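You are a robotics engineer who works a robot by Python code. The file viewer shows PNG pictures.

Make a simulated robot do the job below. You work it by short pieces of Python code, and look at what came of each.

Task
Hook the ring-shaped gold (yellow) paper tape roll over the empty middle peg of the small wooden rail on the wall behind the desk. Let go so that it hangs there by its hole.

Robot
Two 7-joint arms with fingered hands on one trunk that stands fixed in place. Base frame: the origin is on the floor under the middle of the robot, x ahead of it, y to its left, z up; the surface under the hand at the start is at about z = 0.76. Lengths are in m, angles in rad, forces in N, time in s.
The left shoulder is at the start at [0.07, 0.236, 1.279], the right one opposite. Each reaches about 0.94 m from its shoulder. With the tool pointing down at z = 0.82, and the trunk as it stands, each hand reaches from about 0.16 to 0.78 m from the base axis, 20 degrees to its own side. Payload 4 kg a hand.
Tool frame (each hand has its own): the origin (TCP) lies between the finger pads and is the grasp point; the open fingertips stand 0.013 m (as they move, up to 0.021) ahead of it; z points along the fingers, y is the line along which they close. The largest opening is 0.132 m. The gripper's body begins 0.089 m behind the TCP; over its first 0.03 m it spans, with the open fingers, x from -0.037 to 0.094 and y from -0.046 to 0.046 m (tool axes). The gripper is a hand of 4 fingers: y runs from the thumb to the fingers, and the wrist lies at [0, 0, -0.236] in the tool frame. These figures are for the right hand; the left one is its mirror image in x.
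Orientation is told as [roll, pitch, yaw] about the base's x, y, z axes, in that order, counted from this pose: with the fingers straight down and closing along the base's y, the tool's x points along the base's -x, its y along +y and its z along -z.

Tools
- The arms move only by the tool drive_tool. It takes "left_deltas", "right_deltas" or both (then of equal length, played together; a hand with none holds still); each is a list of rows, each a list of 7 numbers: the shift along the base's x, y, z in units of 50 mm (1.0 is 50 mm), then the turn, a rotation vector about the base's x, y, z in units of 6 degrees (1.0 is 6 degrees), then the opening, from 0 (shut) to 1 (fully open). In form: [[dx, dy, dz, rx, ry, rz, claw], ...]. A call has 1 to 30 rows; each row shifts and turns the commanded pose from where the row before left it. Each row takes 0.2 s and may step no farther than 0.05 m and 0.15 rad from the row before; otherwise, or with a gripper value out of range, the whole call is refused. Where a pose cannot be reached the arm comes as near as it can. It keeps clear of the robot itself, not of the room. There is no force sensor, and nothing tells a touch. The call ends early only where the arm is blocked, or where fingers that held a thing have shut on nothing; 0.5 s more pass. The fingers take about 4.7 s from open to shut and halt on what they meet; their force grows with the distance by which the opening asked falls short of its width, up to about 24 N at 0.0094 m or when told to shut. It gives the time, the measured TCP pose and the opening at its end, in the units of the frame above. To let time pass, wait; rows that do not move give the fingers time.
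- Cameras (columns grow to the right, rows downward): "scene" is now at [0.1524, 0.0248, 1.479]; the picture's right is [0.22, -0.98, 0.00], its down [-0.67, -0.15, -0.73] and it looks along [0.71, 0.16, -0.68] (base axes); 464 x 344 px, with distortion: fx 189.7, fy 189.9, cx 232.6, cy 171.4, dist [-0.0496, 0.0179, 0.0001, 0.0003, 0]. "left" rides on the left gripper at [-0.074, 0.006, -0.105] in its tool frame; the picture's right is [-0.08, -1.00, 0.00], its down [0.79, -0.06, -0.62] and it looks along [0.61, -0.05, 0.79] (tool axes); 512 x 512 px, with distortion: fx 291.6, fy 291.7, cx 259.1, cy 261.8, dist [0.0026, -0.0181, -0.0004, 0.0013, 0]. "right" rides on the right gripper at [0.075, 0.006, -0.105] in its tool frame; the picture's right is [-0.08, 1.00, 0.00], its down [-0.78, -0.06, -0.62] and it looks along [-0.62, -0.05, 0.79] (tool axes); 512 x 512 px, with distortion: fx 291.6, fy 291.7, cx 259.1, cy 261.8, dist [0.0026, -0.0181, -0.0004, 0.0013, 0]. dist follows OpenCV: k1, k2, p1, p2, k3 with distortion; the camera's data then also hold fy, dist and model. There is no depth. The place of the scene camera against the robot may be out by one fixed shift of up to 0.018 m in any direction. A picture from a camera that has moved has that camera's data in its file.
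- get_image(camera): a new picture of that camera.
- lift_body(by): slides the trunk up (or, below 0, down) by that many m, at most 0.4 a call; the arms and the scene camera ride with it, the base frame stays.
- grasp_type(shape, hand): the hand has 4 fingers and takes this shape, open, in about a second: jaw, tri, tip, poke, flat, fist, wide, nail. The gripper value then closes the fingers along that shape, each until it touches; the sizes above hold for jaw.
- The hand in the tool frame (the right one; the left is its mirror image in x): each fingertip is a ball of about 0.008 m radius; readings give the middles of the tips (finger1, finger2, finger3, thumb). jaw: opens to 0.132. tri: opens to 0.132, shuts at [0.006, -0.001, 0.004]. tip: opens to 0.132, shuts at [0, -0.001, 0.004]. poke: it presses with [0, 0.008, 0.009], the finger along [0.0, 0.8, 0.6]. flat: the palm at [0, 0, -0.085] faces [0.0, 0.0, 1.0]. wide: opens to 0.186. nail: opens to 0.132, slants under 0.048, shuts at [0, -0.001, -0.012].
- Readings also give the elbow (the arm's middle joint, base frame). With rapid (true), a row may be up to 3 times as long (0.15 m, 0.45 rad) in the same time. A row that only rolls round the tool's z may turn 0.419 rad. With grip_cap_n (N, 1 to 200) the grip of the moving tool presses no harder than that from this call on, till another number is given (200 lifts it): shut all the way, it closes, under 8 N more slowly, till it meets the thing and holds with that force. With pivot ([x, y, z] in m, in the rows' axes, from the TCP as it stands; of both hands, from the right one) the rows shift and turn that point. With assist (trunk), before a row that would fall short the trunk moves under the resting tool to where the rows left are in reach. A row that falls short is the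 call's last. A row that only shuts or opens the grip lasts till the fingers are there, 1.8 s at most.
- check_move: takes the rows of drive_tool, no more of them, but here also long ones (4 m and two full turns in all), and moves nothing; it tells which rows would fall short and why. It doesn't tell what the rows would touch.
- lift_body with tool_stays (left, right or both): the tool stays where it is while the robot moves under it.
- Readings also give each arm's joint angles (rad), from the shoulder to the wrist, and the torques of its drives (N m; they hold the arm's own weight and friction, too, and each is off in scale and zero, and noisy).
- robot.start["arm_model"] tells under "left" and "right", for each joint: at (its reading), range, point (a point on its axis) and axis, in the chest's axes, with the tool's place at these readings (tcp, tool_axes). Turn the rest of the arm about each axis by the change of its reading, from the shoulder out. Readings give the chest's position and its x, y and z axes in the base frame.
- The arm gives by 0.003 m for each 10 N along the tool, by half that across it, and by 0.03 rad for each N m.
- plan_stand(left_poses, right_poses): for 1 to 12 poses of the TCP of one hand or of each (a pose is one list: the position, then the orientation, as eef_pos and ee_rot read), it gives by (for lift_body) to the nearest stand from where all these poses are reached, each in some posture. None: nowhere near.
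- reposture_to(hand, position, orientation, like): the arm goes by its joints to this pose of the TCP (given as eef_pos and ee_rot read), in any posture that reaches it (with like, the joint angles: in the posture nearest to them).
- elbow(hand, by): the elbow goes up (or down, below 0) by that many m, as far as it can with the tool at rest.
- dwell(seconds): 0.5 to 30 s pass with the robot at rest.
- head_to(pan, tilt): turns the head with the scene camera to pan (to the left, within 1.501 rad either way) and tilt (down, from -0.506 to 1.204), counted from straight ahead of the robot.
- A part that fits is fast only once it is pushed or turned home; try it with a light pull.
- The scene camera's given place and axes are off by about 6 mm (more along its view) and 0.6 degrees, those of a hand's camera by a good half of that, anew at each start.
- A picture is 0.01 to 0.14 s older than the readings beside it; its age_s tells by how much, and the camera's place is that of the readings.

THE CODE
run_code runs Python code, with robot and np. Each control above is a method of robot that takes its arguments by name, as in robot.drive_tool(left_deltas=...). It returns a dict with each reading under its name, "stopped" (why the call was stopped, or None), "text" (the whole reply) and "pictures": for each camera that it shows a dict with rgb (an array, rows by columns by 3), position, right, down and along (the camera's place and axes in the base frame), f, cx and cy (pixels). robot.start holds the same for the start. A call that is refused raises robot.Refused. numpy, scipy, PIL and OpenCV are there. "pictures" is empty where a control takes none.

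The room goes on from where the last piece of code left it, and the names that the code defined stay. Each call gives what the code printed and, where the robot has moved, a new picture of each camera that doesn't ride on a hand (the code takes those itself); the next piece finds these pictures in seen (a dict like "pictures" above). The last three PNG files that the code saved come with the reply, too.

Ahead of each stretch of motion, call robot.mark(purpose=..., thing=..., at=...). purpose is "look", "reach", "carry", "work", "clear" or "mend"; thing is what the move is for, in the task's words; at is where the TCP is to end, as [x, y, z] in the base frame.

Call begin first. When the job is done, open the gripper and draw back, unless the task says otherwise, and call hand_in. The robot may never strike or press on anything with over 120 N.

Request:
begin()

```text
The code runs in /workdir/runs/start0.
time: 0.0
left_eef_pos: [0.3992, 0.4444, 1.1782]
left_ee_rot: [0.0, 0.0, -0.001]
left_finger_gap: 0.1317
left_shape: jaw
left_fingertips: [[-0.023, 0.0738, 0.0046], [0.0001, 0.0741, 0.0047], [0.0226, 0.0737, 0.0053], [-0.0001, -0.0759, 0.0046]]
left_joint angles: [0.019, 2.492, -0.056, 2.046, -1.011, 0.775, -2.47]
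left_joint torques: [7.96, 13.73, 5.37, -5.6, -0.13, 0.05, -0.1]
left_elbow: [0.0969, 0.4455, 1.5566]
right_eef_pos: [0.5479, 0.113, 1.1047]
right_ee_rot: [-0.002, 0.002, 0.002]
right_finger_gap: 0.132
right_shape: jaw
right_fingertips: [[0.0222, 0.0738, 0.0048], [0.0003, 0.0743, 0.0044], [-0.0231, 0.0739, 0.0049], [0.0003, -0.0754, 0.0037]]
right_joint angles: [2.084, -0.243, -1.963, 1.08, -1.354, 0.677, 1.299]
right_joint torques: [30.04, 7.23, 9.35, -5.16, 0.1, 0.11, 0.3]
right_elbow: [0.3615, -0.125, 1.4299]
trunk travel left (down, up): [-0.759, 0.181]
chest position: [0.0041, 0.003, 1.2788]
chest axes: [[1.0, 0.0004, -0.003], [-0.0004, 1.0, -0.0021], [0.003, 0.0021, 1.0]]
head pan, tilt: [0.218, 0.75]
at 0 s; pictures: scene
```

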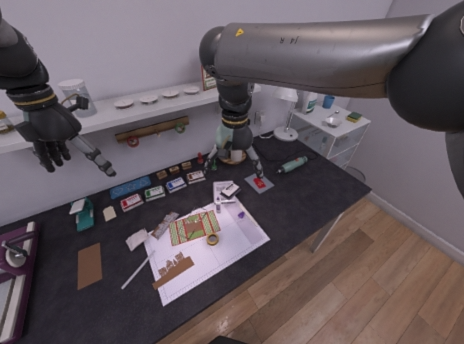

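```python
from PIL import Image
import cv2, json
print(robot.start.keys())
print(json.dumps(robot.start["arm_model"],default=lambda o:o.tolist())[:4000])
P={}
for c in ["scene","left","right"]:
    r=robot.get_image(camera=c)
    p=r["pictures"][c]; P[c]=p
    print(c,{k:v for k,v in p.items() if k!='rgb'})
    im=Image.fromarray(p['rgb'])
    im=im.resize((im.width*(3 if c=='scene' else 2),im.height*(3 if c=='scene' else 2)),Image.LANCZOS)
    im.save(c+".png")
```

```text
dict_keys(['stopped', 'text', 'time', 'left_eef_pos', 'left_ee_rot', 'left_finger_gap', 'left_shape', 'left_fingertips', 'left_joint angles', 'left_joint torques', 'left_elbow', 'right_eef_pos', 'right_ee_rot', 'right_finger_gap', 'right_shape', 'right_fingertips', 'right_joint angles', 'right_joint torques', 'right_elbow', 'trunk travel left (down, up)', 'chest position', 'chest axes', 'head pan, tilt', 'pictures', 'arm_model'])
{"left": {"at": [0.0185, 2.49181, -0.05672, 2.0457, -1.01089, 0.7744, -2.46912], "range": [[-1.15192, 2.96706], [-0.40143, 2.56563], [-2.56563, 2.56563], [0.03491, 2.51327], [-1.46608, 1.46608], [-2.00713, 2.00713], [-3.00197, 3.00197]], "point": [[0.0661, 0.1596, 0.0008], [0.0661, 0.2329, 0.001], [0.0643, 0.2958, 0.084], [0.0915, 0.4439, 0.2775], [0.3564, 0.3953, 0.1943], [0.3909, 0.4384, 0.1385], [0.3912, 0.4386, 0.0835]], "axis": [[0.0, -1.0, -0.0021], [0.9998, 0.0, 0.0215], [0.0172, -0.6033, -0.7973], [-0.0436, 0.7962, -0.6035], [-0.4415, -0.5572, -0.7033], [-0.7825, 0.6226, -0.002], [-0.0051, -0.0031, 1.0]], "slides": [false, false, false, false, false, false, false], "tcp": [0.3921, 0.4392, -0.0978], "tool_axes": [[-1.0, -0.0005, -0.0051], [-0.0005, 1.0, 0.0031], [0.0051, 0.0031, -1.0]]}, "right": {"at": [2.0834, -0.2433, -1.96437, 1.08018, -1.35368, 0.67806, 1.29783],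 "range": [[-1.15192, 2.96706], [-0.40143, 2.56563], [-2.56563, 2.56563], [0.03491, 2.51327], [-1.46608, 1.46608], [-2.00713, 2.00713], [-3.00197, 3.00197]], "point": [[0.0661, -0.1649, 0.0001], [0.0661, -0.2381, 0.0], [0.1541, -0.2131, 0.0499], [0.3593, -0.1266, 0.1525], [0.493, 0.1201, 0.1265], [0.5408, 0.107, 0.0656], [0.541, 0.1072, 0.0106]], "axis": [[0.0, -1.0, -0.0021], [0.4931, 0.0018, -0.87], [0.8443, 0.2399, 0.4791], [-0.5358, 0.3706, 0.7587], [0.7469, -0.2111, 0.6306], [0.2692, 0.9631, 0.0036], [0.005, 0.0023, -1.0]], "slides": [false, false, false, false, false, false, false], "tcp": [0.5419, 0.1076, -0.1708], "tool_axes": [[-1.0, -0.0003, -0.005], [-0.0004, 1.0, 0.0023], [0.005, 0.0023, -1.0]]}}
scene {'position': array([0.1524, 0.0248, 1.479 ]), 'right': array([ 0.2168, -0.9762,  0.0013]), 'down': array([-0.6684, -0.1494, -0.7286]), 'along': array([ 0.7115,  0.1571, -0.6849]), 'f': 189.7, 'cx': 232.6, 'cy': 171.4, 'fy': 189.9, 'dist': array([-0.0496,  0.0179,  0.0001,  0.0003,  0.    ]), 'model': 'radial', 'age_s': 0.108}
left {'position': array([0.4749, 0.4507, 1.2805]), 'right': array([ 7.810e-02, -9.969e-01, -7.000e-04]), 'down': array([-0.7843, -0.0619,  0.6173]), 'along': array([-0.6154, -0.0476, -0.7868]), 'f': 291.6, 'cx': 259.1, 'cy': 261.8, 'fy': 291.7, 'dist': array([ 0.0026, -0.0181, -0.0004,  0.0013,  0.    ]), 'model': 'radial', 'age_s': 0.081}
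right {'position': array([0.4743, 0.1195, 1.2092]), 'right': array([ 0.0772,  0.9971, -0.0025]), 'down': array([ 0.7852, -0.0593,  0.6164]), 'along': array([ 0.6144, -0.0495, -0.7874]), 'f': 291.6, 'cx': 259.1, 'cy': 261.8, 'fy': 291.7, 'dist': array([ 0.0026, -0.0181, -0.0004,  0.0013,  0.    ]), 'model': 'radial', 'age_s': 0.11}
at 0 s; pictures: scene.png, left.png, right.png
```

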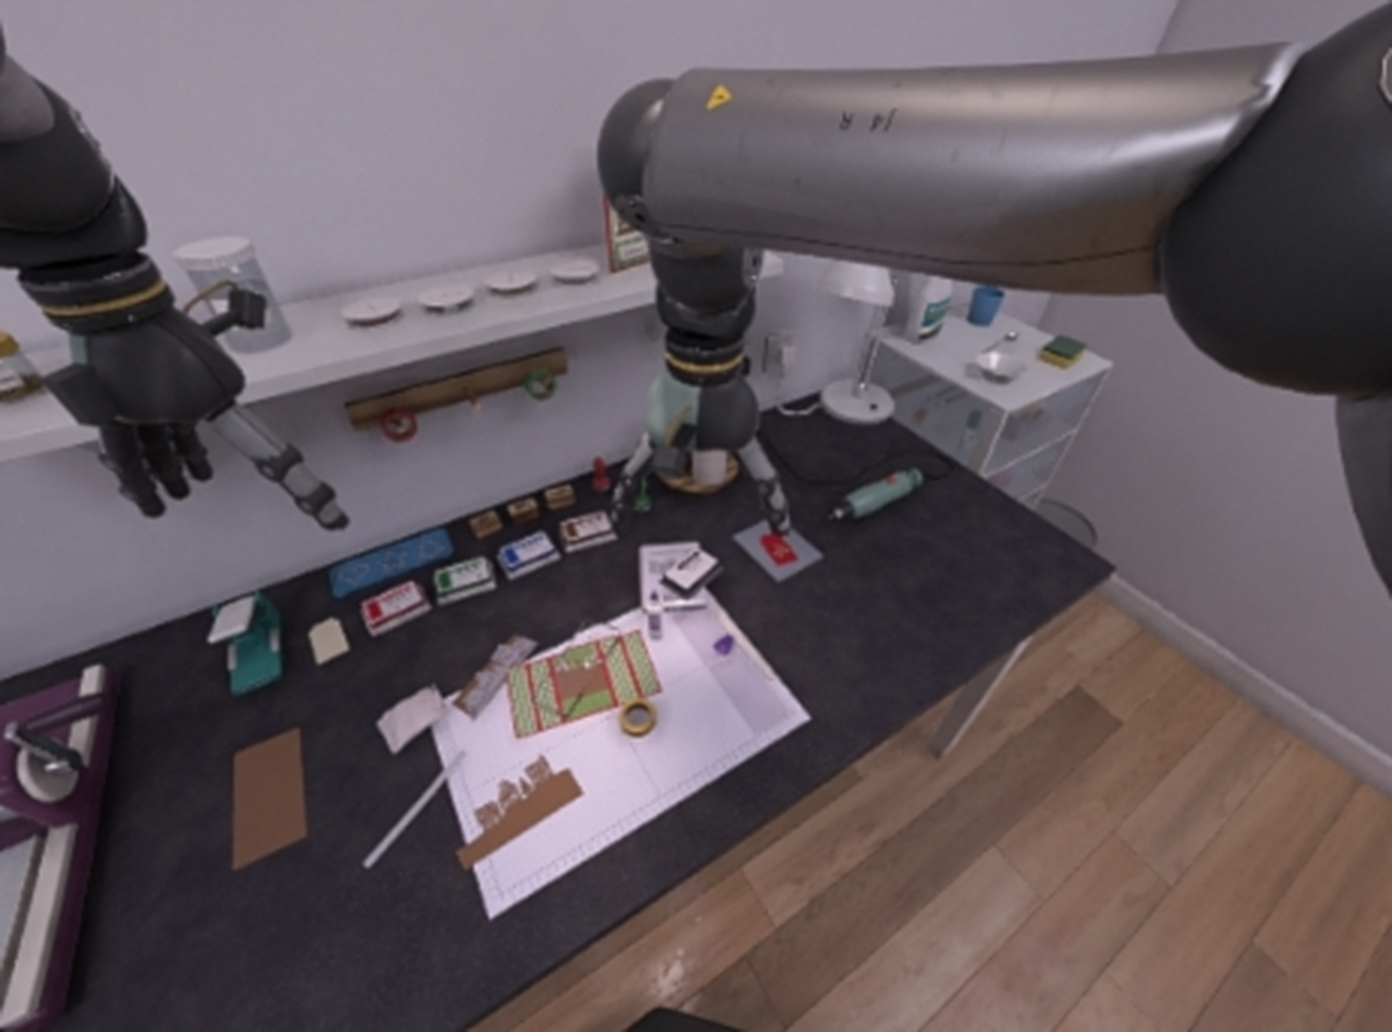

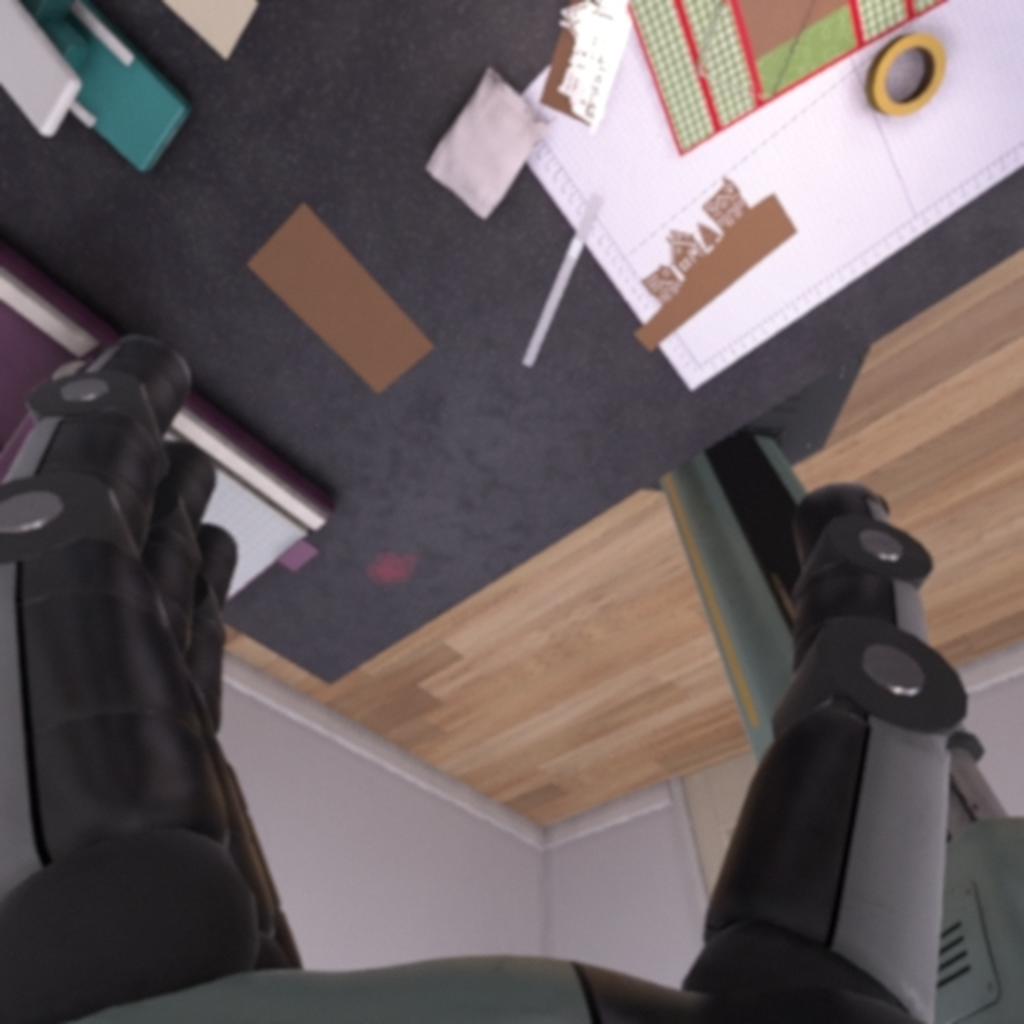

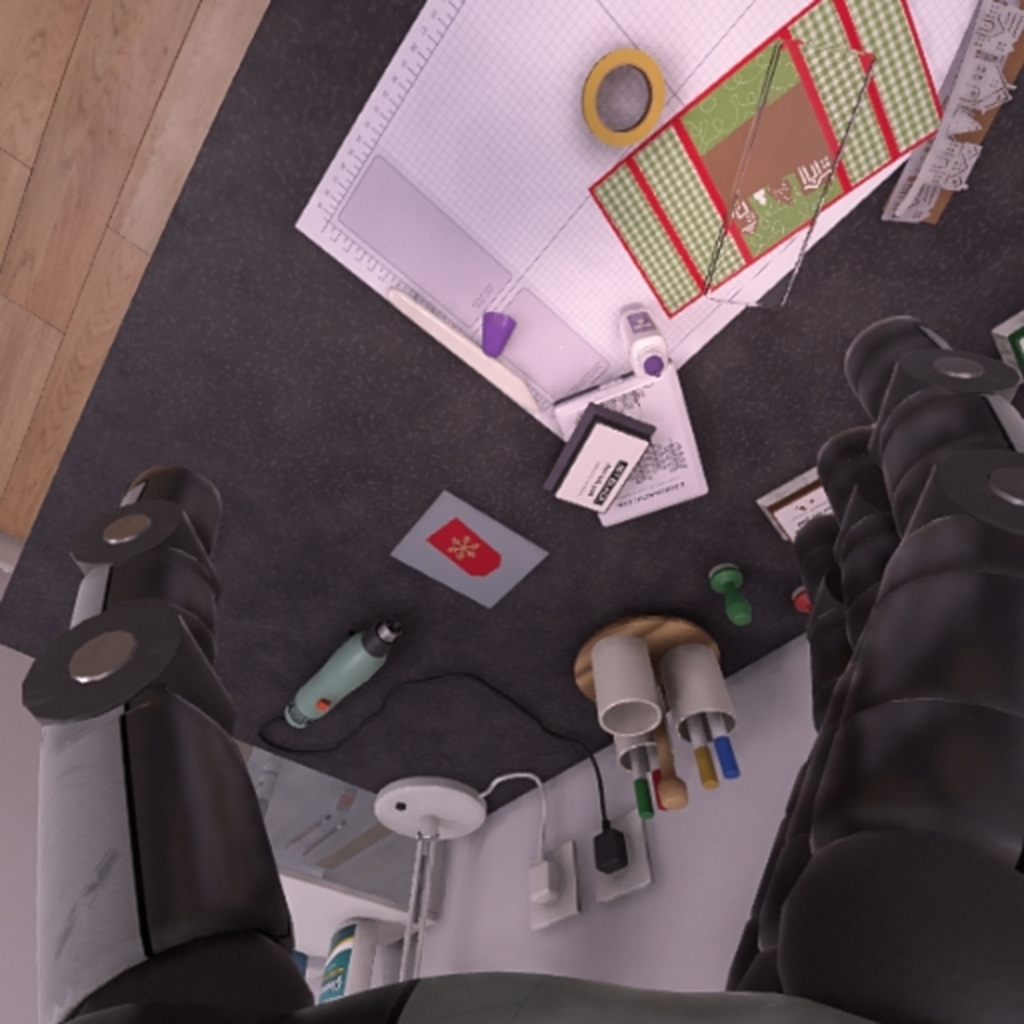

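```python
from scipy.spatial.transform import Rotation as Rot
np.set_printoptions(precision=4,suppress=True)
def Kof(p): return np.array([[p['f'],0,p['cx']],[0,p['fy'],p['cy']],[0,0,1]])
def Rof(p): return np.array([p['right'],p['down'],p['along']])
def ray(p,u,v):
    x=cv2.undistortPoints(np.array([[[u,v]]],float),Kof(p),np.array(p['dist'],float))[0,0]
    d=Rof(p).T@np.array([x[0],x[1],1.]); return np.array(p['position'],float),d/np.linalg.norm(d)
def onz(p,u,v,z):
    o,d=ray(p,u,v); return o+d*(z-o[2])/d[2]
def proj(p,X):
    X=np.atleast_2d(X).astype(float); Y=(X-p['position'])@Rof(p).T
    return cv2.projectPoints(Y,np.zeros(3),np.zeros(3),Kof(p),np.array(p['dist'],float))[0][:,0]
def tri(rs):
    A=np.zeros((3,3));b=np.zeros(3)
    for o,d in rs:
        M=np.eye(3)-np.outer(d,d);A+=M;b+=M@o
    X=np.linalg.solve(A,b)
    return X,[np.linalg.norm(np.cross(X-o,d)) for o,d in rs]
def crop(p,u0,v0,u1,v1,s,name):
    im=Image.fromarray(p['rgb']).crop((u0,v0,u1,v1)).resize(((u1-u0)*s,(v1-v0)*s),Image.BICUBIC); im.save(name); return im
def up(u,s): return (u+0.5)/s-0.5
rs=[ray(P['scene'],up(638,3),up(715,3)),ray(P['left'],up(907,2),up(73,2)),ray(P['right'],up(624,2),up(98,2))]
print(tri(rs))
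S=P['scene']
for uv in [(0,680),(330,567),(600,472),(820,395),(1113,570),(470,1028),(800,790)]:
    print(uv,onz(S,up(uv[0],3),up(uv[1],3),0.76))
for uv in [(490,815),(810,635),(600,750)]:
    print('R',uv,onz(P['right'],up(uv[0],2),up(uv[1],2),0.76))
# average several pictures
def avg(c,n=8):
    ps=[robot.get_image(camera=c)['pictures'][c] for _ in range(n)]
    p=dict(ps[-1]); p['rgb']=np.mean([q['rgb'].astype(float) for q in ps],0).round().astype(np.uint8); return p
S=avg('scene')
crop(S,100,95,210,165,10,'a.png')
crop(P['right'],270,10,350,90,10,'b.png')
crop(P['left'],415,0,495,80,10,'c.png')
```

```text
(array([0.4941, 0.1816, 0.7695]), [np.float64(0.001454142856944956), np.float64(0.0021667988120645625), np.float64(0.0010736918345106193)])
(0, 680) [0.3401 1.1003 0.76  ]
(330, 567) [0.6357 0.7772 0.76  ]
(600, 472) [0.9796 0.411  0.76  ]
(820, 395) [ 1.3721 -0.0023  0.76  ]
(1113, 570) [ 0.9205 -0.5307  0.76  ]
(470, 1028) [0.1523 0.2485 0.76  ]
(800, 790) [ 0.4456 -0.0384  0.76  ]
R (490, 815) [ 1.4134 -0.0009  0.76  ]
R (810, 635) [1.011  0.4116 0.76  ]
R (600, 750) [1.2346 0.1738 0.76  ]
at 0 s; pictures: a.png, b.png, c.png
```

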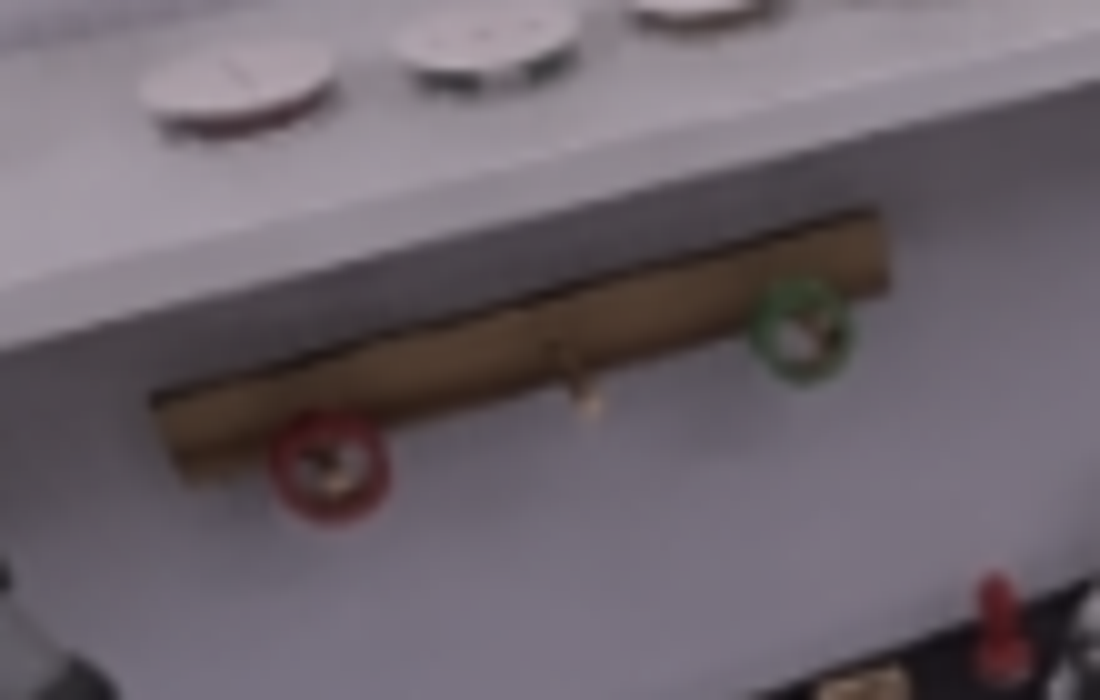

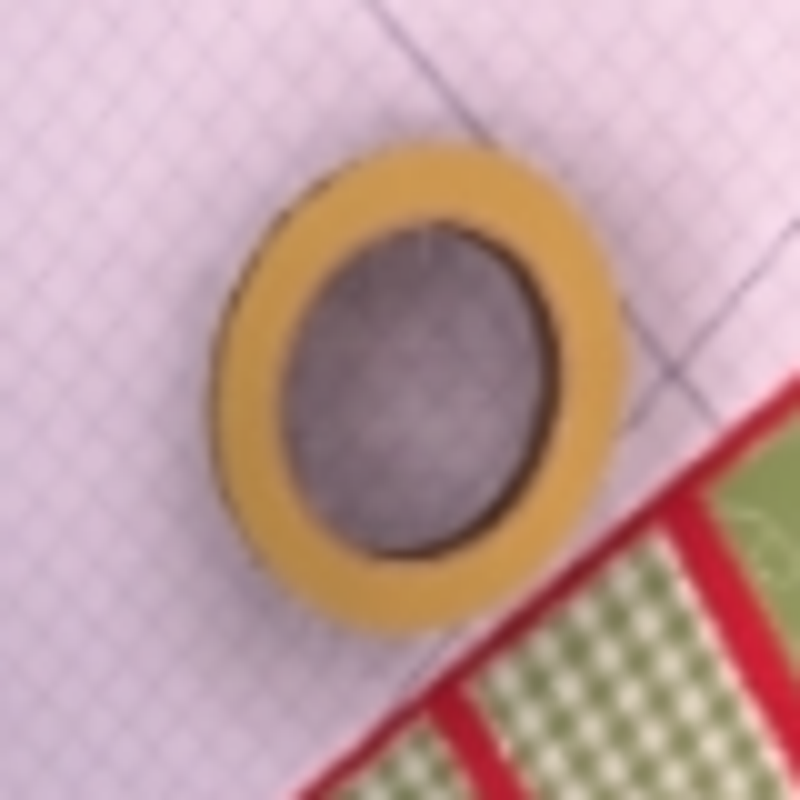

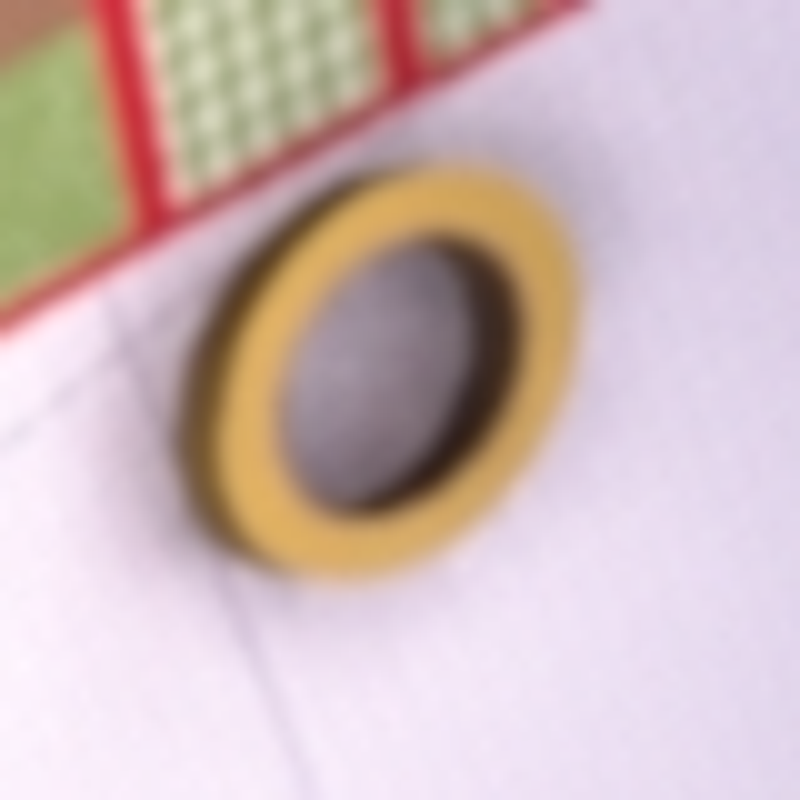

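```python
Rr=avg('right');Ll=avg('left')
def cp(u0,v0,s,u,v): return u0+up(u,s),v0+up(v,s)
def ringpts(p,box,s=8):
    u0,v0,u1,v1=box
    a=np.array(Image.fromarray(p['rgb']).crop(box).resize(((u1-u0)*s,(v1-v0)*s),Image.BICUBIC)).astype(int)
    sc=a[...,0]-a[...,2]
    m=((sc>0.55*np.percentile(sc[(a[...,1]>120)&(sc>60)],70))&(a[...,1]>0.62*a[...,0])&(a[...,0]>a[...,1]+10)).astype(np.uint8)
    cs,h=cv2.findContours(m,cv2.RETR_CCOMP,cv2.CHAIN_APPROX_NONE)
    cs=sorted(cs,key=cv2.contourArea)[::-1][:2]
    return [np.array([cp(u0,v0,s,*q[0]) for q in c[::6]]) for c in cs]
def circ(X):
    A=np.c_[2*X[:,:2],np.ones(len(X))];b=(X[:,:2]**2).sum(1);s=np.linalg.lstsq(A,b,rcond=None)[0]
    r=np.sqrt(s[2]+s[0]**2+s[1]**2);return s[:2],r,np.std(np.linalg.norm(X[:,:2]-s[:2],axis=1))
for z in [0.765,0.775]:
  for p,b in [(Rr,(270,10,350,90)),(Ll,(415,0,495,80))]:
    for c in ringpts(p,b): print(z,circ(np.array([onz(p,u,v,z) for u,v in c])))
# mat cross
print('cross',tri([ray(Rr,*cp(270,10,10,672,372)),ray(Ll,*cp(415,0,10,125,355))]))
# mat corners
print(tri([ray(S,up(810,3),up(717,3)),ray(Rr,up(296,2),up(225,2))]))
print(tri([ray(S,up(491,3),up(918,3)),ray(Ll,up(693,2),up(390,2))]))
print('card',tri([ray(S,up(661,3),up(691,3)),ray(Rr,up(589,2),up(190,2))]))
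print('card',tri([ray(S,up(516,3),up(738,3)),ray(Ll,up(681,2),up(154,2))]))
print('tag',tri([ray(S,up(779,3),up(582,3)),ray(Rr,up(445,2),up(491,2))]))
print('tag',tri([ray(S,up(734,3),up(537,3)),ray(Rr,up(549,2),up(553,2))]))
n=np.array([0.730,0.683,0]);n/=np.linalg.norm(n); t=np.array([-n[1],n[0],0])
def onn(p,u,v,D):
    o,d=ray(p,u,v); return o+d*(D-o@n)/(d@n)
def W(X): return np.array([X@n,X@t,X[2]])
for nm,uv,D in [('TL',(155,410),.995),('BL',(187,485),.995),('TR',(885,215),.995),('BR',(890,293),.995),('base',(558,350),.995),('tip',(590,405),.93),('tip',(590,405),.91),('shelf',(500,222),.88),('shelf',(500,222),.85)]:
    X=onn(S,*cp(100,95,10,*uv),D);print(nm,X,W(X))
crop(S,190,220,235,260,20,'a.png')
crop(S,0,60,300,220,5,'b.png')
```

```text
0.765 (array([0.4938, 0.1817]), np.float64(0.02505445341423549), np.float64(0.00036387134370604164))
0.765 (array([0.4938, 0.1813]), np.float64(0.017260232079232274), np.float64(9.510419768922018e-05))
0.765 (array([0.4951, 0.1777]), np.float64(0.02520103328660545), np.float64(0.0006187640531872006))
0.765 (array([0.4954, 0.1763]), np.float64(0.016533631367422995), np.float64(9.74350911988827e-05))
0.775 (array([0.4934, 0.1803]), np.float64(0.024490417992930794), np.float64(0.00035567973308681686))
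0.775 (array([0.4934, 0.1799]), np.float64(0.01687166314454319), np.float64(9.296317567910937e-05))
0.775 (array([0.4947, 0.183 ]), np.float64(0.02471216746145019), np.float64(0.0006067608707781392))
0.775 (array([0.495 , 0.1816]), np.float64(0.016212901370008907), np.float64(9.554498273722172e-05))
cross (array([0.4939, 0.2136, 0.7592]), [np.float64(0.00011864805550466115), np.float64(0.00011864805550459263)])
(array([ 0.5479, -0.0439,  0.7564]), [np.float64(0.001436227547533153), np.float64(0.0014362275475331445)])
(array([0.2413, 0.2677, 0.7608]), [np.float64(0.0036791658016184173), np.float64(0.0036791658016184234)])
card (array([0.5434, 0.1632, 0.7527]), [np.float64(0.0019939811706810675), np.float64(0.001993981170681101)])
card (array([0.4308, 0.3277, 0.7653]), [np.float64(0.0029373751427679176), np.float64(0.0029373751427680156)])
tag (array([0.7855, 0.0249, 0.748 ]), [np.float64(0.0030011415052024646), np.float64(0.003001141505202397)])
tag (array([0.8892, 0.1198, 0.7297]), [np.float64(0.0013270171464161598), np.float64(0.0013270171464162003)])
TL [0.7265 0.6799 1.0336] [0.995  0.0001 1.0336]
BL [0.7254 0.681  0.9945] [0.995  0.0017 0.9945]
TR [0.9589 0.4315 1.0351] [ 0.995  -0.3401  1.0351]
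BR [0.956  0.4345 0.9928] [ 0.995  -0.3359  0.9928]
base [0.8432 0.5552 1.0103] [ 0.995  -0.1706  1.0103]
tip [0.7957 0.5108 1.0151] [ 0.93   -0.1706  1.0151]
tip [0.7796 0.4987 1.0267] [ 0.91   -0.1685  1.0267]
shelf [0.7469 0.4898 1.1319] [ 0.88   -0.1526  1.1319]
shelf [0.7232 0.4712 1.1458] [ 0.85   -0.15    1.1458]
at 0 s; pictures: a.png, b.png
```

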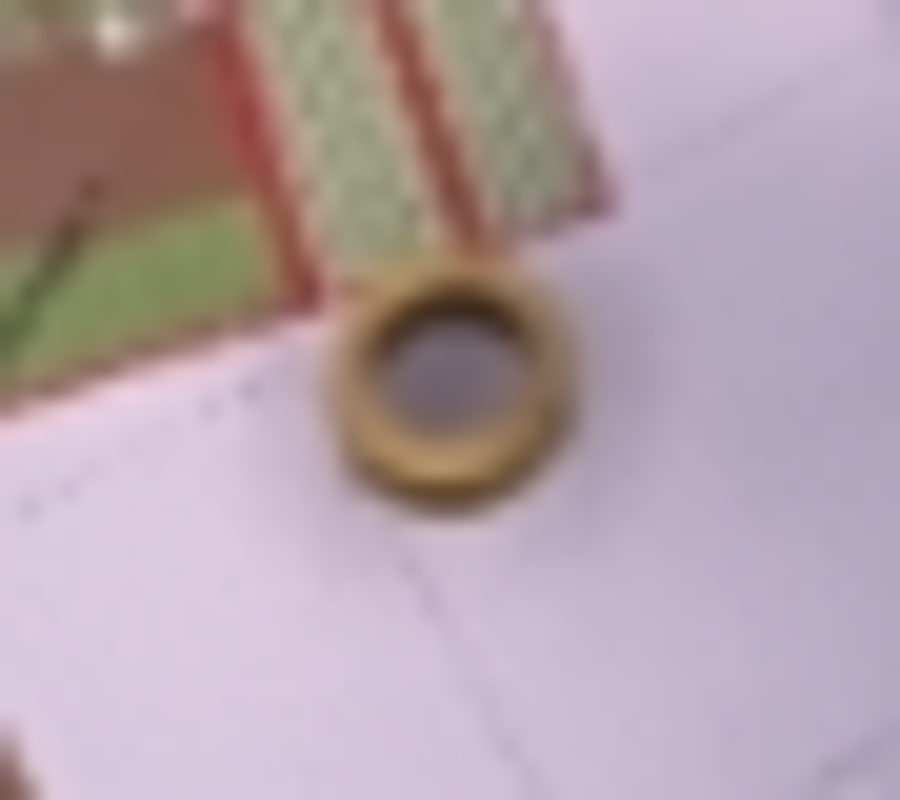

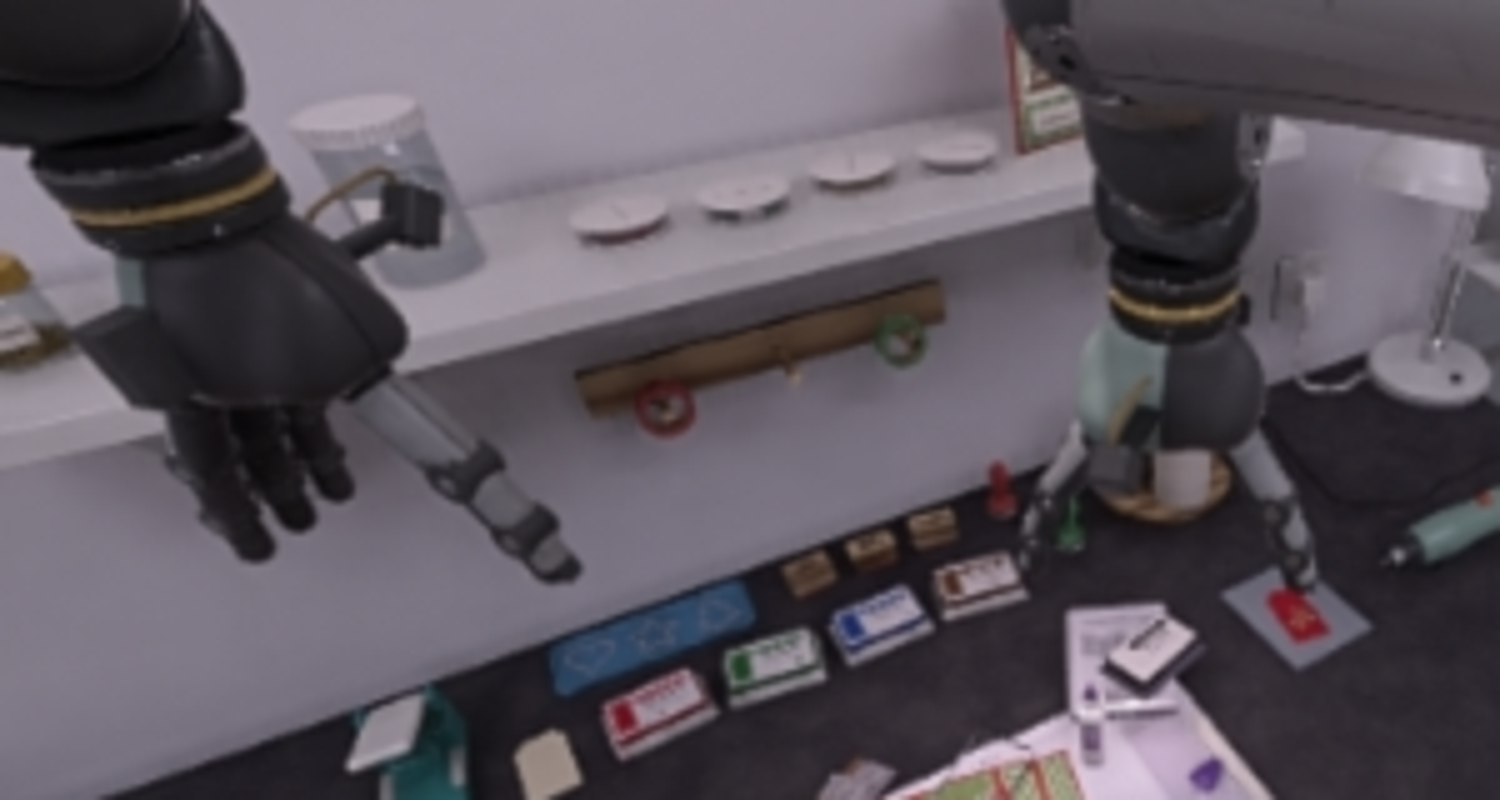

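```python
R0=np.diag([-1.,1,-1])
def Rt(rpy): return Rot.from_euler('xyz',rpy).as_matrix()@R0
def rpy(R): return Rot.from_matrix(R@R0.T).as_euler('xyz')
def row(p0,Ra,p1,Rb,g):
    return list((np.array(p1)-p0)/0.05)+list(Rot.from_matrix(Rb@Ra.T).as_rotvec()/np.radians(6))+[g]
st=robot.start
pl=np.array(st['left_eef_pos']);Rl=Rt(st['left_ee_rot'])
pr=np.array(st['right_eef_pos']);RR=Rt(st['right_ee_rot'])
yaw=np.arctan2(n[1],n[0])
Rg=Rt([0,0,np.radians(38)]); pg=np.array([0.494,0.181,0.782])
pa=pg+[0,0,0.09]
print(robot.check_move(left_deltas=[row(pl,Rl,pa,Rg,.6),row(pa,Rg,pg,Rg,.6)])['text'])
pr1=np.array([0.58,-0.14,1.12]);RR1=Rt([0,-np.radians(20),np.radians(70)])
Z=[0,0,0,0,0,0,1]
for roll in [0,45,90,-45,-90]:
    Rp=Rt([0,-np.pi/2,yaw])@Rot.from_euler('z',np.radians(roll)).as_matrix()
    pp=0.84*n-0.17*t+[0,0,1.015]; pe=0.97*n-0.17*t+[0,0,1.0]
    r=robot.check_move(left_deltas=[Z,row(pl,Rl,pa,Rg,.6),row(pa,Rg,pg,Rg,.6),row(pg,Rg,pa,Rg,.6),row(pa,Rg,pp,Rp,.6),row(pp,Rp,pe,Rp,.6)],right_deltas=[row(pr,RR,pr1,RR1,1)]+[Z]*5)
    print(roll,r['text'])
print(r.keys())
# roll height
im=np.array(crop(Ll,415,0,495,80,10,'c.png'))
a=np.linspace(0,2*np.pi,60)
for z,col in [(0.773,(255,0,0)),(0.761,(0,255,0)),(0.758,(0,0,255))]:
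    for rr in [0.0168,0.025]:
        for q in proj(Ll,np.c_[0.495+rr*np.cos(a),0.1808+rr*np.sin(a),z+0*a]):
            cv2.circle(im,(int((q[0]-415+.5)*10),int((q[1]+.5)*10)),2,col,-1)
Image.fromarray(im).save('c.png')
```

```text
left hand would fall short: row 1, 2 (row 1: the arm would meet the other arm; short by 0.049 m and 0.07 rad; another posture of the arm reaches the last pose; with assist the robot looks for a place from which the rows are in reach)
left fingertips at the last pose, as now bent (base frame): [[0.465, 0.252, 0.777], [0.447, 0.238, 0.777], [0.429, 0.223, 0.777], [0.54, 0.12, 0.778]]
0 left hand would fall short: row 2, 3, 4, 5, 6 (row 2: joint 1, 2 at its end (1 is at the shoulder); short by 0.047 m and 0.07 rad; another posture of the arm reaches the last pose; with assist the robot looks for a place from which the rows are in reach)
left fingertips at the last pose, as now bent (base frame): [[0.776, 0.594, 1.022], [0.776, 0.594, 0.999], [0.776, 0.594, 0.976], [0.878, 0.484, 1.0]]
right fingertips at the last pose, as now bent (base frame): [[0.503, -0.136, 1.108], [0.51, -0.115, 1.116], [0.518, -0.095, 1.124], [0.65, -0.167, 1.116]]
45 left hand would fall short: row 2, 3, 4, 5, 6 (row 2: joint 1, 2 at its end (1 is at the shoulder); short by 0.047 m and 0.07 rad; another posture of the arm reaches the last pose; with assist the robot looks for a place from which the rows are in reach)
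left fingertips at the last pose, as now bent (base frame): [[0.802, 0.567, 1.068], [0.791, 0.579, 1.052], [0.78, 0.591, 1.036], [0.863, 0.5, 0.946]]
right fingertips at the last pose, as now bent (base frame): [[0.503, -0.136, 1.108], [0.51, -0.115, 1.116], [0.518, -0.095, 1.124], [0.65, -0.167, 1.116]]
90 left hand would fall short: row 2, 3, 4, 5, 6 (row 2: joint 1, 2 at its end (1 is at the shoulder); short by 0.047 m and 0.07 rad; another posture of the arm reaches the last pose; with assist the robot looks for a place from which the rows are in reach)
left fingertips at the last pose, as now bent (base frame): [[0.842, 0.524, 1.074], [0.827, 0.54, 1.074], [0.811, 0.557, 1.074], [0.826, 0.54, 0.924]]
right fingertips at the last pose, as now bent (base frame): [[0.503, -0.136, 1.108], [0.51, -0.115, 1.116], [0.518, -0.095, 1.124], [0.65, -0.167, 1.116]]
-45 left hand would fall short: row 2, 3, 4, 5, 6 (row 2: joint 1, 2 at its end (1 is at the shoulder); short by 0.047 m and 0.07 rad; another posture of the arm reaches the last pose; with assist the robot looks for a place from which the rows are in reach)
left fingertips at the last pose, as now bent (base frame): [[0.78, 0.59, 0.963], [0.791, 0.579, 0.947], [0.802, 0.567, 0.931], [0.863, 0.501, 1.053]]
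right fingertips at the last pose, as now bent (base frame): [[0.503, -0.136, 1.108], [0.51, -0.115, 1.116], [0.518, -0.095, 1.124], [0.65, -0.167, 1.116]]
-90 left hand would fall short: row 2, 3, 4, 5, 6 (row 2: joint 1, 2 at its end (1 is at the shoulder); short by 0.047 m and 0.07 rad; another posture of the arm reaches the last pose; with assist the robot looks for a place from which the rows are in reach)
left fingertips at the last pose, as now bent (base frame): [[0.811, 0.557, 0.926], [0.827, 0.54, 0.926], [0.843, 0.524, 0.926], [0.826, 0.54, 1.076]]
right fingertips at the last pose, as now bent (base frame): [[0.503, -0.136, 1.108], [0.51, -0.115, 1.116], [0.518, -0.095, 1.124], [0.65, -0.167, 1.116]]
dict_keys(['stopped', 'text', 'left hand would fall short', 'left fingertips at the last pose, as now bent (base frame)', 'right fingertips at the last pose, as now bent (base frame)', 'pictures'])
at 0 s; pictures: scene, c.png
```

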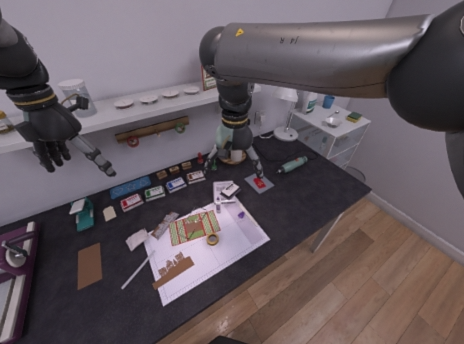

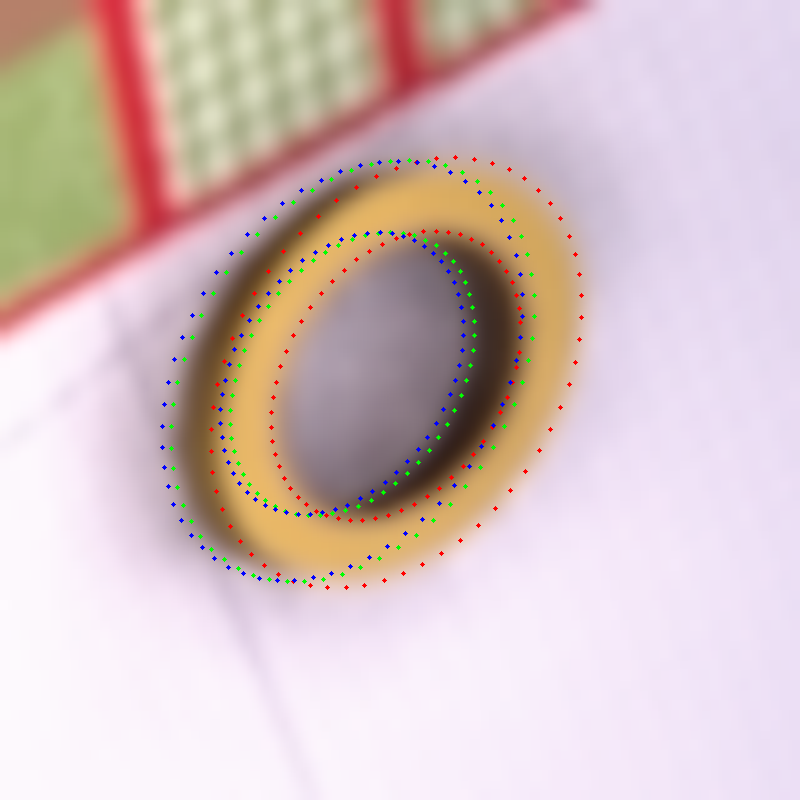

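```python
from scipy.optimize import least_squares
AM=st['arm_model']
CP=np.array(st['chest position']);CA=np.array(st['chest axes']).T
def fk(h,q,dz=0):
    m=AM[h];R=np.eye(3);p=np.zeros(3);pts=[]
    for i in range(7):
        a=np.array(m['axis'][i]);a=a/np.linalg.norm(a);c=np.array(m['point'][i])
        pts.append(CA@(R@c+p)+CP+[0,0,dz])
        Ri=Rot.from_rotvec(a*(q[i]-m['at'][i])).as_matrix()
        p=R@(c-Ri@c)+p;R=R@Ri
    return CA@(R@np.array(m['tcp'])+p)+CP+[0,0,dz],CA@R@np.array(m['tool_axes']).T,np.array(pts)
def ik(h,p,R,q0,w=0.002,dz=0):
    rg=np.array(AM[h]['range']);lo=rg[:,0]+.03;hi=rg[:,1]-.03
    def f(q):
        a,B,_=fk(h,q,dz);return np.r_[a-p,0.3*Rot.from_matrix(B@R.T).as_rotvec(),w*(q-q0)]
    s=least_squares(f,np.clip(q0,lo+1e-3,hi-1e-3),bounds=(lo,hi),max_nfev=60);return s.x,np.linalg.norm(s.fun[:6])
q0=np.array(st['left_joint angles'])
print(fk('left',q0))
rng=np.random.default_rng(0);rg=np.array(AM['left']['range'])
for yw in [38,0,-47]:
    print('yaw',yw)
    for k in range(8):
        q,e=ik('left',pg,Rt([0,0,np.radians(yw)]),q0 if k==0 else rng.uniform(rg[:,0],rg[:,1])*.7)
        if e<.003: print(q.round(2),fk('left',q)[2][3])
for roll in [0,90,-90]:
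    print('roll',roll)
    Rp=Rt([0,-np.pi/2,yaw])@Rot.from_euler('z',np.radians(roll)).as_matrix()
    for k in range(6):
        q,e=ik('left',pe,Rp,q0 if k==0 else rng.uniform(rg[:,0],rg[:,1])*.7)
        if e<.003: print(q.round(2),fk('left',q)[2][3])
```

```text
(array([0.3957, 0.4418, 1.1792]), array([[-1.    ,  0.0007,  0.0024],
       [ 0.0006,  1.    ,  0.0008],
       [-0.0024,  0.0008, -1.    ]]), array([[0.0701, 0.1626, 1.2791],
       [0.0701, 0.2359, 1.2791],
       [0.0685, 0.299 , 1.362 ],
       [0.0961, 0.4474, 1.5552],
       [0.3608, 0.3986, 1.4714],
       [0.3952, 0.4416, 1.4155],
       [0.3953, 0.4417, 1.3605]]))
yaw 38
[ 0.13 -0.02 -0.12  1.75 -0.02 -1.88  2.37] [0.1457 0.2246 0.9388]
[ 0.15  0.07 -0.27  1.74  0.34 -1.89  2.17] [0.1531 0.2506 0.9407]
[ 0.18  0.11 -0.35  1.73  0.53 -1.9   2.05] [0.1609 0.2644 0.9436]
[ 1.06  0.61 -1.4   1.58 -1.44 -0.41 -1.57] [0.3367 0.4104 1.1372]
yaw 0
[ 1.17  0.62 -1.57  1.6  -1.34 -0.33 -2.19] [0.3475 0.4119 1.1622]
[ 1.06  0.61 -1.4   1.58 -1.44 -0.41 -2.23] [0.3367 0.4104 1.1372]
[ 0.2   0.15 -0.41  1.71  0.68 -1.92  1.31] [0.1684 0.2744 0.9467]
[ 0.14 -0.13  0.06  1.73 -0.46 -1.9   1.97] [0.1487 0.191  0.9423]
[ 0.14  0.02 -0.19  1.75  0.15 -1.88  1.61] [0.1481 0.237  0.9392]
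yaw -47
[ 0.13  0.   -0.16  1.75  0.08 -1.88  0.83] [0.1469 0.2323 0.939 ]
[ 0.21  0.15 -0.42  1.71  0.7  -1.92  0.47] [0.1696 0.2759 0.9472]
roll 0
[ 0.87 -0.18  1.    0.92  0.02  0.21  0.79] [0.3468 0.1994 1.07  ]
[ 0.76  0.35 -0.54  0.75  0.8  -0.33  2.13] [0.3175 0.3391 1.0561]
[ 1.19 -0.21  1.88  0.85 -0.53  0.06  0.03] [0.3883 0.1935 1.1429]
roll 90
[ 0.73  0.    0.4   0.87  0.43  0.12 -0.23] [0.324  0.2493 1.0404]
[ 0.75 -0.04  0.53  0.89  0.35  0.15 -0.35] [0.3277 0.2362 1.044 ]
[ 0.71  0.13  0.06  0.82  0.62 -0.01  0.07] [0.3183 0.2841 1.0389]
[ 1.07  0.63 -1.62  0.82  0.61 -0.94  1.46] [0.3325 0.4146 1.1347]
roll -90
[ 0.71  0.2  -0.1   0.8   0.69 -0.09 -2.93] [0.3171 0.3004 1.0415]
[ 0.73  0.28 -0.35  0.77  0.76 -0.22 -2.73] [0.3169 0.3232 1.0487]
[ 0.89 -0.19  1.05  0.92 -0.01  0.21  2.32] [0.3491 0.1969 1.0736]
[ 1.01 -0.23  1.38  0.91 -0.23  0.18  2.03] [0.3655 0.1867 1.1004]
[ 1.49  0.51 -2.43  0.9  -0.31 -1.08 -0.41] [0.3801 0.3883 1.2315]
[ 1.38 -0.07  2.54  0.76 -0.77 -0.24  1.07] [0.407  0.231  1.1893]
at 0 s; pictures: none, as the robot has not moved
```

```python
pa=np.array([0.494,0.181,0.90])
qa,e=ik('left',pa,Rg,np.array([1.3,0.7,-1.7,1.7,-1.2,-0.1,-1.5]));print(qa,e,fk('left',qa)[2][3])
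for s in np.linspace(0,1,9):
    a,B,pts=fk('left',q0+s*(qa-q0));print(round(s,2),a,W(a),B[:,2],pts[3],W(pts[3]))
def track(q,wps,N=8):
    for (p0,Ra),(p1,Rb) in zip(wps[:-1],wps[1:]):
        rv=Rot.from_matrix(Rb@Ra.T).as_rotvec()
        em=0
        for s in np.linspace(0,1,N+1)[1:]:
            q,e=ik('left',p0+s*(p1-p0),Rot.from_rotvec(s*rv).as_matrix()@Ra,q);em=max(em,e)
        print(q.round(2),round(em,4),fk('left',q)[2][3])
for roll in [0,45,90,-45,-90]:
    print(roll)
    Rp=Rt([0,-np.pi/2,yaw])@Rot.from_euler('z',np.radians(roll)).as_matrix()
    track(qa,[(pa,Rg),(pg,Rg),(pa,Rg),(pp,Rp),(pe,Rp)])
for p1,R1 in [(pr1,RR1),(np.array([0.58,-0.17,1.11]),Rt([0,-np.radians(20),np.radians(80)]))]:
    print(robot.check_move(right_deltas=[row(pr,RR,p1,R1,1)])['text'])
    cam=dict(Rr);Rrel=R1@RR.T
    cam['position']=p1+Rrel@(Rr['position']-pr)
    for k in ['right','down','along']: cam[k]=Rrel@Rr[k]
    print(proj(cam,[pg,pe,0.87*n-0.17*t+[0,0,1.13]]))
```

```text
[ 1.4993  0.6654 -1.6797  1.8178 -1.4361 -0.0919 -1.3295] 7.736300148230892e-06 [0.3616 0.4258 1.2548]
0.0 [0.3957 0.4418 1.1792] [0.5908 0.0523 1.1792] [ 0.0024  0.0008 -1.    ] [0.0961 0.4474 1.5552] [0.3759 0.2611 1.5552]
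0.12 [0.3836 0.4879 1.1421] [0.6134 0.0942 1.1421] [ 0.1007 -0.1189 -0.9878] [0.056  0.5083 1.4964] [0.3882 0.3329 1.4964]
0.25 [0.3796 0.4965 1.0813] [0.6164 0.1032 1.0813] [ 0.1471 -0.237  -0.9603] [0.0417 0.5527 1.4221] [0.4081 0.3751 1.4221]
0.38 [0.3893 0.4668 1.0147] [0.6032 0.0749 1.0147] [ 0.1407 -0.345  -0.928 ] [0.0568 0.5781 1.3449] [0.4365 0.3834 1.3449]
0.5 [0.4087 0.4072 0.9582] [0.5767 0.0181 0.9582] [ 0.087  -0.4211 -0.9029] [0.0993 0.5834 1.2776] [0.4711 0.3582 1.2776]
0.62 [0.43   0.3333 0.9196] [ 0.5417 -0.0504  0.9196] [ 0.0053 -0.4374 -0.8993] [0.1621 0.5688 1.2309] [0.507  0.3046 1.2309]
0.75 [0.4487 0.2626 0.8987] [ 0.507  -0.1148  0.8987] [-0.0677 -0.3717 -0.9259] [0.2346 0.5359 1.2114] [0.5374 0.231  1.2114]
0.88 [0.4672 0.2096 0.8922] [ 0.4844 -0.1662  0.8922] [-0.0832 -0.2192 -0.9721] [0.3048 0.4871 1.2205] [0.5554 0.1474 1.2205]
1.0 [0.494 0.181 0.9  ] [ 0.4844 -0.2053  0.9   ] [-0. -0. -1.] [0.3616 0.4258 1.2548] [0.555  0.0639 1.2548]
0
[ 1.31  0.61 -1.78  1.63 -1.22 -0.23 -1.47] 0.0 [0.3612 0.4086 1.195 ]
[ 1.5   0.67 -1.68  1.82 -1.44 -0.09 -1.33] 0.0 [0.3616 0.4258 1.255 ]
[ 1.64  0.36 -2.52  1.3  -1.36 -1.22 -0.91] 0.0 [0.4023 0.3418 1.2755]
[ 1.52  0.45 -2.54  0.87 -0.45 -1.03 -1.78] 0.0 [0.3891 0.3702 1.2368]
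45
[ 1.31  0.61 -1.78  1.63 -1.22 -0.23 -1.47] 0.0 [0.3612 0.4086 1.195 ]
[ 1.5   0.67 -1.68  1.82 -1.44 -0.09 -1.33] 0.0 [0.3616 0.4258 1.255 ]
[ 1.64  0.35 -2.54  1.3  -1.37 -1.21 -1.68] 0.0052 [0.4031 0.3392 1.2763]
[ 1.52  0.45 -2.54  0.87 -0.45 -1.03 -2.56] 0.0 [0.3891 0.3702 1.2367]
90
[ 1.31  0.61 -1.78  1.63 -1.22 -0.23 -1.47] 0.0 [0.3612 0.4086 1.195 ]
[ 1.5   0.67 -1.68  1.82 -1.44 -0.09 -1.33] 0.0 [0.3616 0.4258 1.255 ]
[ 1.64  0.35 -2.54  1.3  -1.37 -1.21 -2.47] 0.0224 [0.4031 0.3393 1.2763]
[ 1.53  0.36 -2.54  0.88 -0.82 -1.05 -2.97] 0.0457 [0.4002 0.3411 1.2392]
-45
[ 1.31  0.61 -1.78  1.63 -1.22 -0.23 -1.47] 0.0 [0.3612 0.4086 1.195 ]
[ 1.5   0.67 -1.68  1.82 -1.44 -0.09 -1.33] 0.0 [0.3616 0.4258 1.255 ]
[ 1.55  0.63 -2.2   1.42 -0.93 -1.49 -0.79] 0.0 [0.3655 0.4198 1.2556]
[ 1.52  0.45 -2.54  0.87 -0.45 -1.03 -0.99] 0.0 [0.3891 0.3702 1.2368]
-90
[ 1.31  0.61 -1.78  1.63 -1.22 -0.23 -1.47] 0.0 [0.3612 0.4086 1.195 ]
[ 1.5   0.67 -1.68  1.82 -1.44 -0.09 -1.33] 0.0 [0.3616 0.4258 1.255 ]
[ 1.55  0.74 -2.29  1.51  0.01 -1.53 -0.85] 0.0001 [0.3426 0.452  1.2534]
[ 1.41  0.6  -2.23  0.92  0.   -1.11 -0.82] 0.0 [0.3628 0.413  1.2115]
every row is in reach
right fingertips at the last pose, as now bent (base frame): [[0.503, -0.136, 1.108], [0.51, -0.115, 1.116], [0.518, -0.095, 1.124], [0.65, -0.167, 1.116]]
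[[370.1926 172.1906]
 [278.1756 360.1536]
 [301.1023 408.9857]]
every row is in reach
right fingertips at the last pose, as now bent (base frame): [[0.503, -0.179, 1.098], [0.507, -0.158, 1.106], [0.51, -0.136, 1.114], [0.653, -0.184, 1.106]]
[[340.7403 200.8105]
 [235.7956 367.3272]
 [255.6666 416.5525]]
at 0 s; pictures: scene
```

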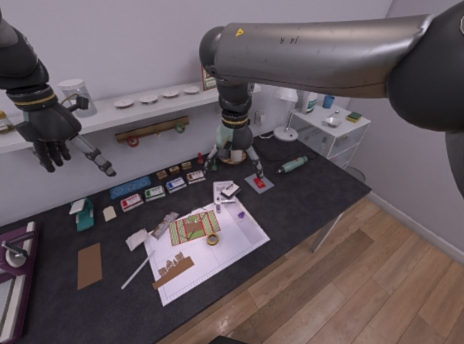

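```python
cmd={'left':(pl.copy(),Rl.copy()),'right':(pr.copy(),RR.copy())}
def ease(N):
    s=np.linspace(0,1,N+1); return 0.35*s+0.65*(0.5-0.5*np.cos(np.pi*s))
def line(h,p1,R1,g,N,g0=None):
    p0,Ra=cmd[h];p1=np.array(p1,float);rv=Rot.from_matrix(R1@Ra.T).as_rotvec();s=ease(N)
    gs=np.linspace(g if g0 is None else g0,g,N+1)[1:]
    return [[float(x) for x in np.r_[(p1-p0)*d/0.05,rv*d/np.radians(6),gg]] for d,gg in zip(np.diff(s),gs)]
def show(r,h='left'):
    print('t',r['time'],'stopped',r['stopped'])
    for k in ['eef_pos','ee_rot','finger_gap','fingertips','joint angles','joint torques','elbow']: print(k,np.array(r[h+'_'+k]).tolist())
    print('chest',r['chest position'])
def go(h,p1,R1,g,N,g0=None,**kw):
    r=robot.drive_tool(**{h+'_deltas':line(h,p1,R1,g,N,g0)},**kw);cmd[h]=(np.array(p1,float),R1);show(r,h);return r
pr1=np.array([0.58,-0.16,1.11]);RR1=Rt([0,-np.radians(15),np.radians(75)])
print(robot.check_move(right_deltas=line('right',pr1,RR1,1,13))['text'])
robot.mark(purpose="clear",thing="make room over the gold paper tape roll",at=pr1.tolist())
r=go('right',pr1,RR1,1,13)
R2=avg('right');S2=avg('scene')
crop(R2,0,0,512,512,2,'a.png')
```

```text
every row is in reach
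right fingertips at the last pose, as now bent (base frame): [[0.502, -0.163, 1.1], [0.508, -0.142, 1.106], [0.514, -0.12, 1.112], [0.652, -0.181, 1.106]]
t 3.1 stopped None
eef_pos [0.5803, -0.1609, 1.1095]
ee_rot [0.001, -0.262, 1.306]
finger_gap 0.132
fingertips [[0.0222, 0.0738, 0.0048], [0.0003, 0.0743, 0.0044], [-0.0231, 0.0739, 0.0049], [0.0003, -0.0754, 0.0037]]
joint angles [2.251, 0.6, -2.197, 1.698, -1.0, 0.576, -0.157]
joint torques [28.19, -4.36, 13.57, -3.44, 0.32, 0.09, 0.33]
elbow [0.3152, -0.4124, 1.4552]
chest [0.0043, -0.0001, 1.2785]
at 3 s; pictures: scene, a.png
```

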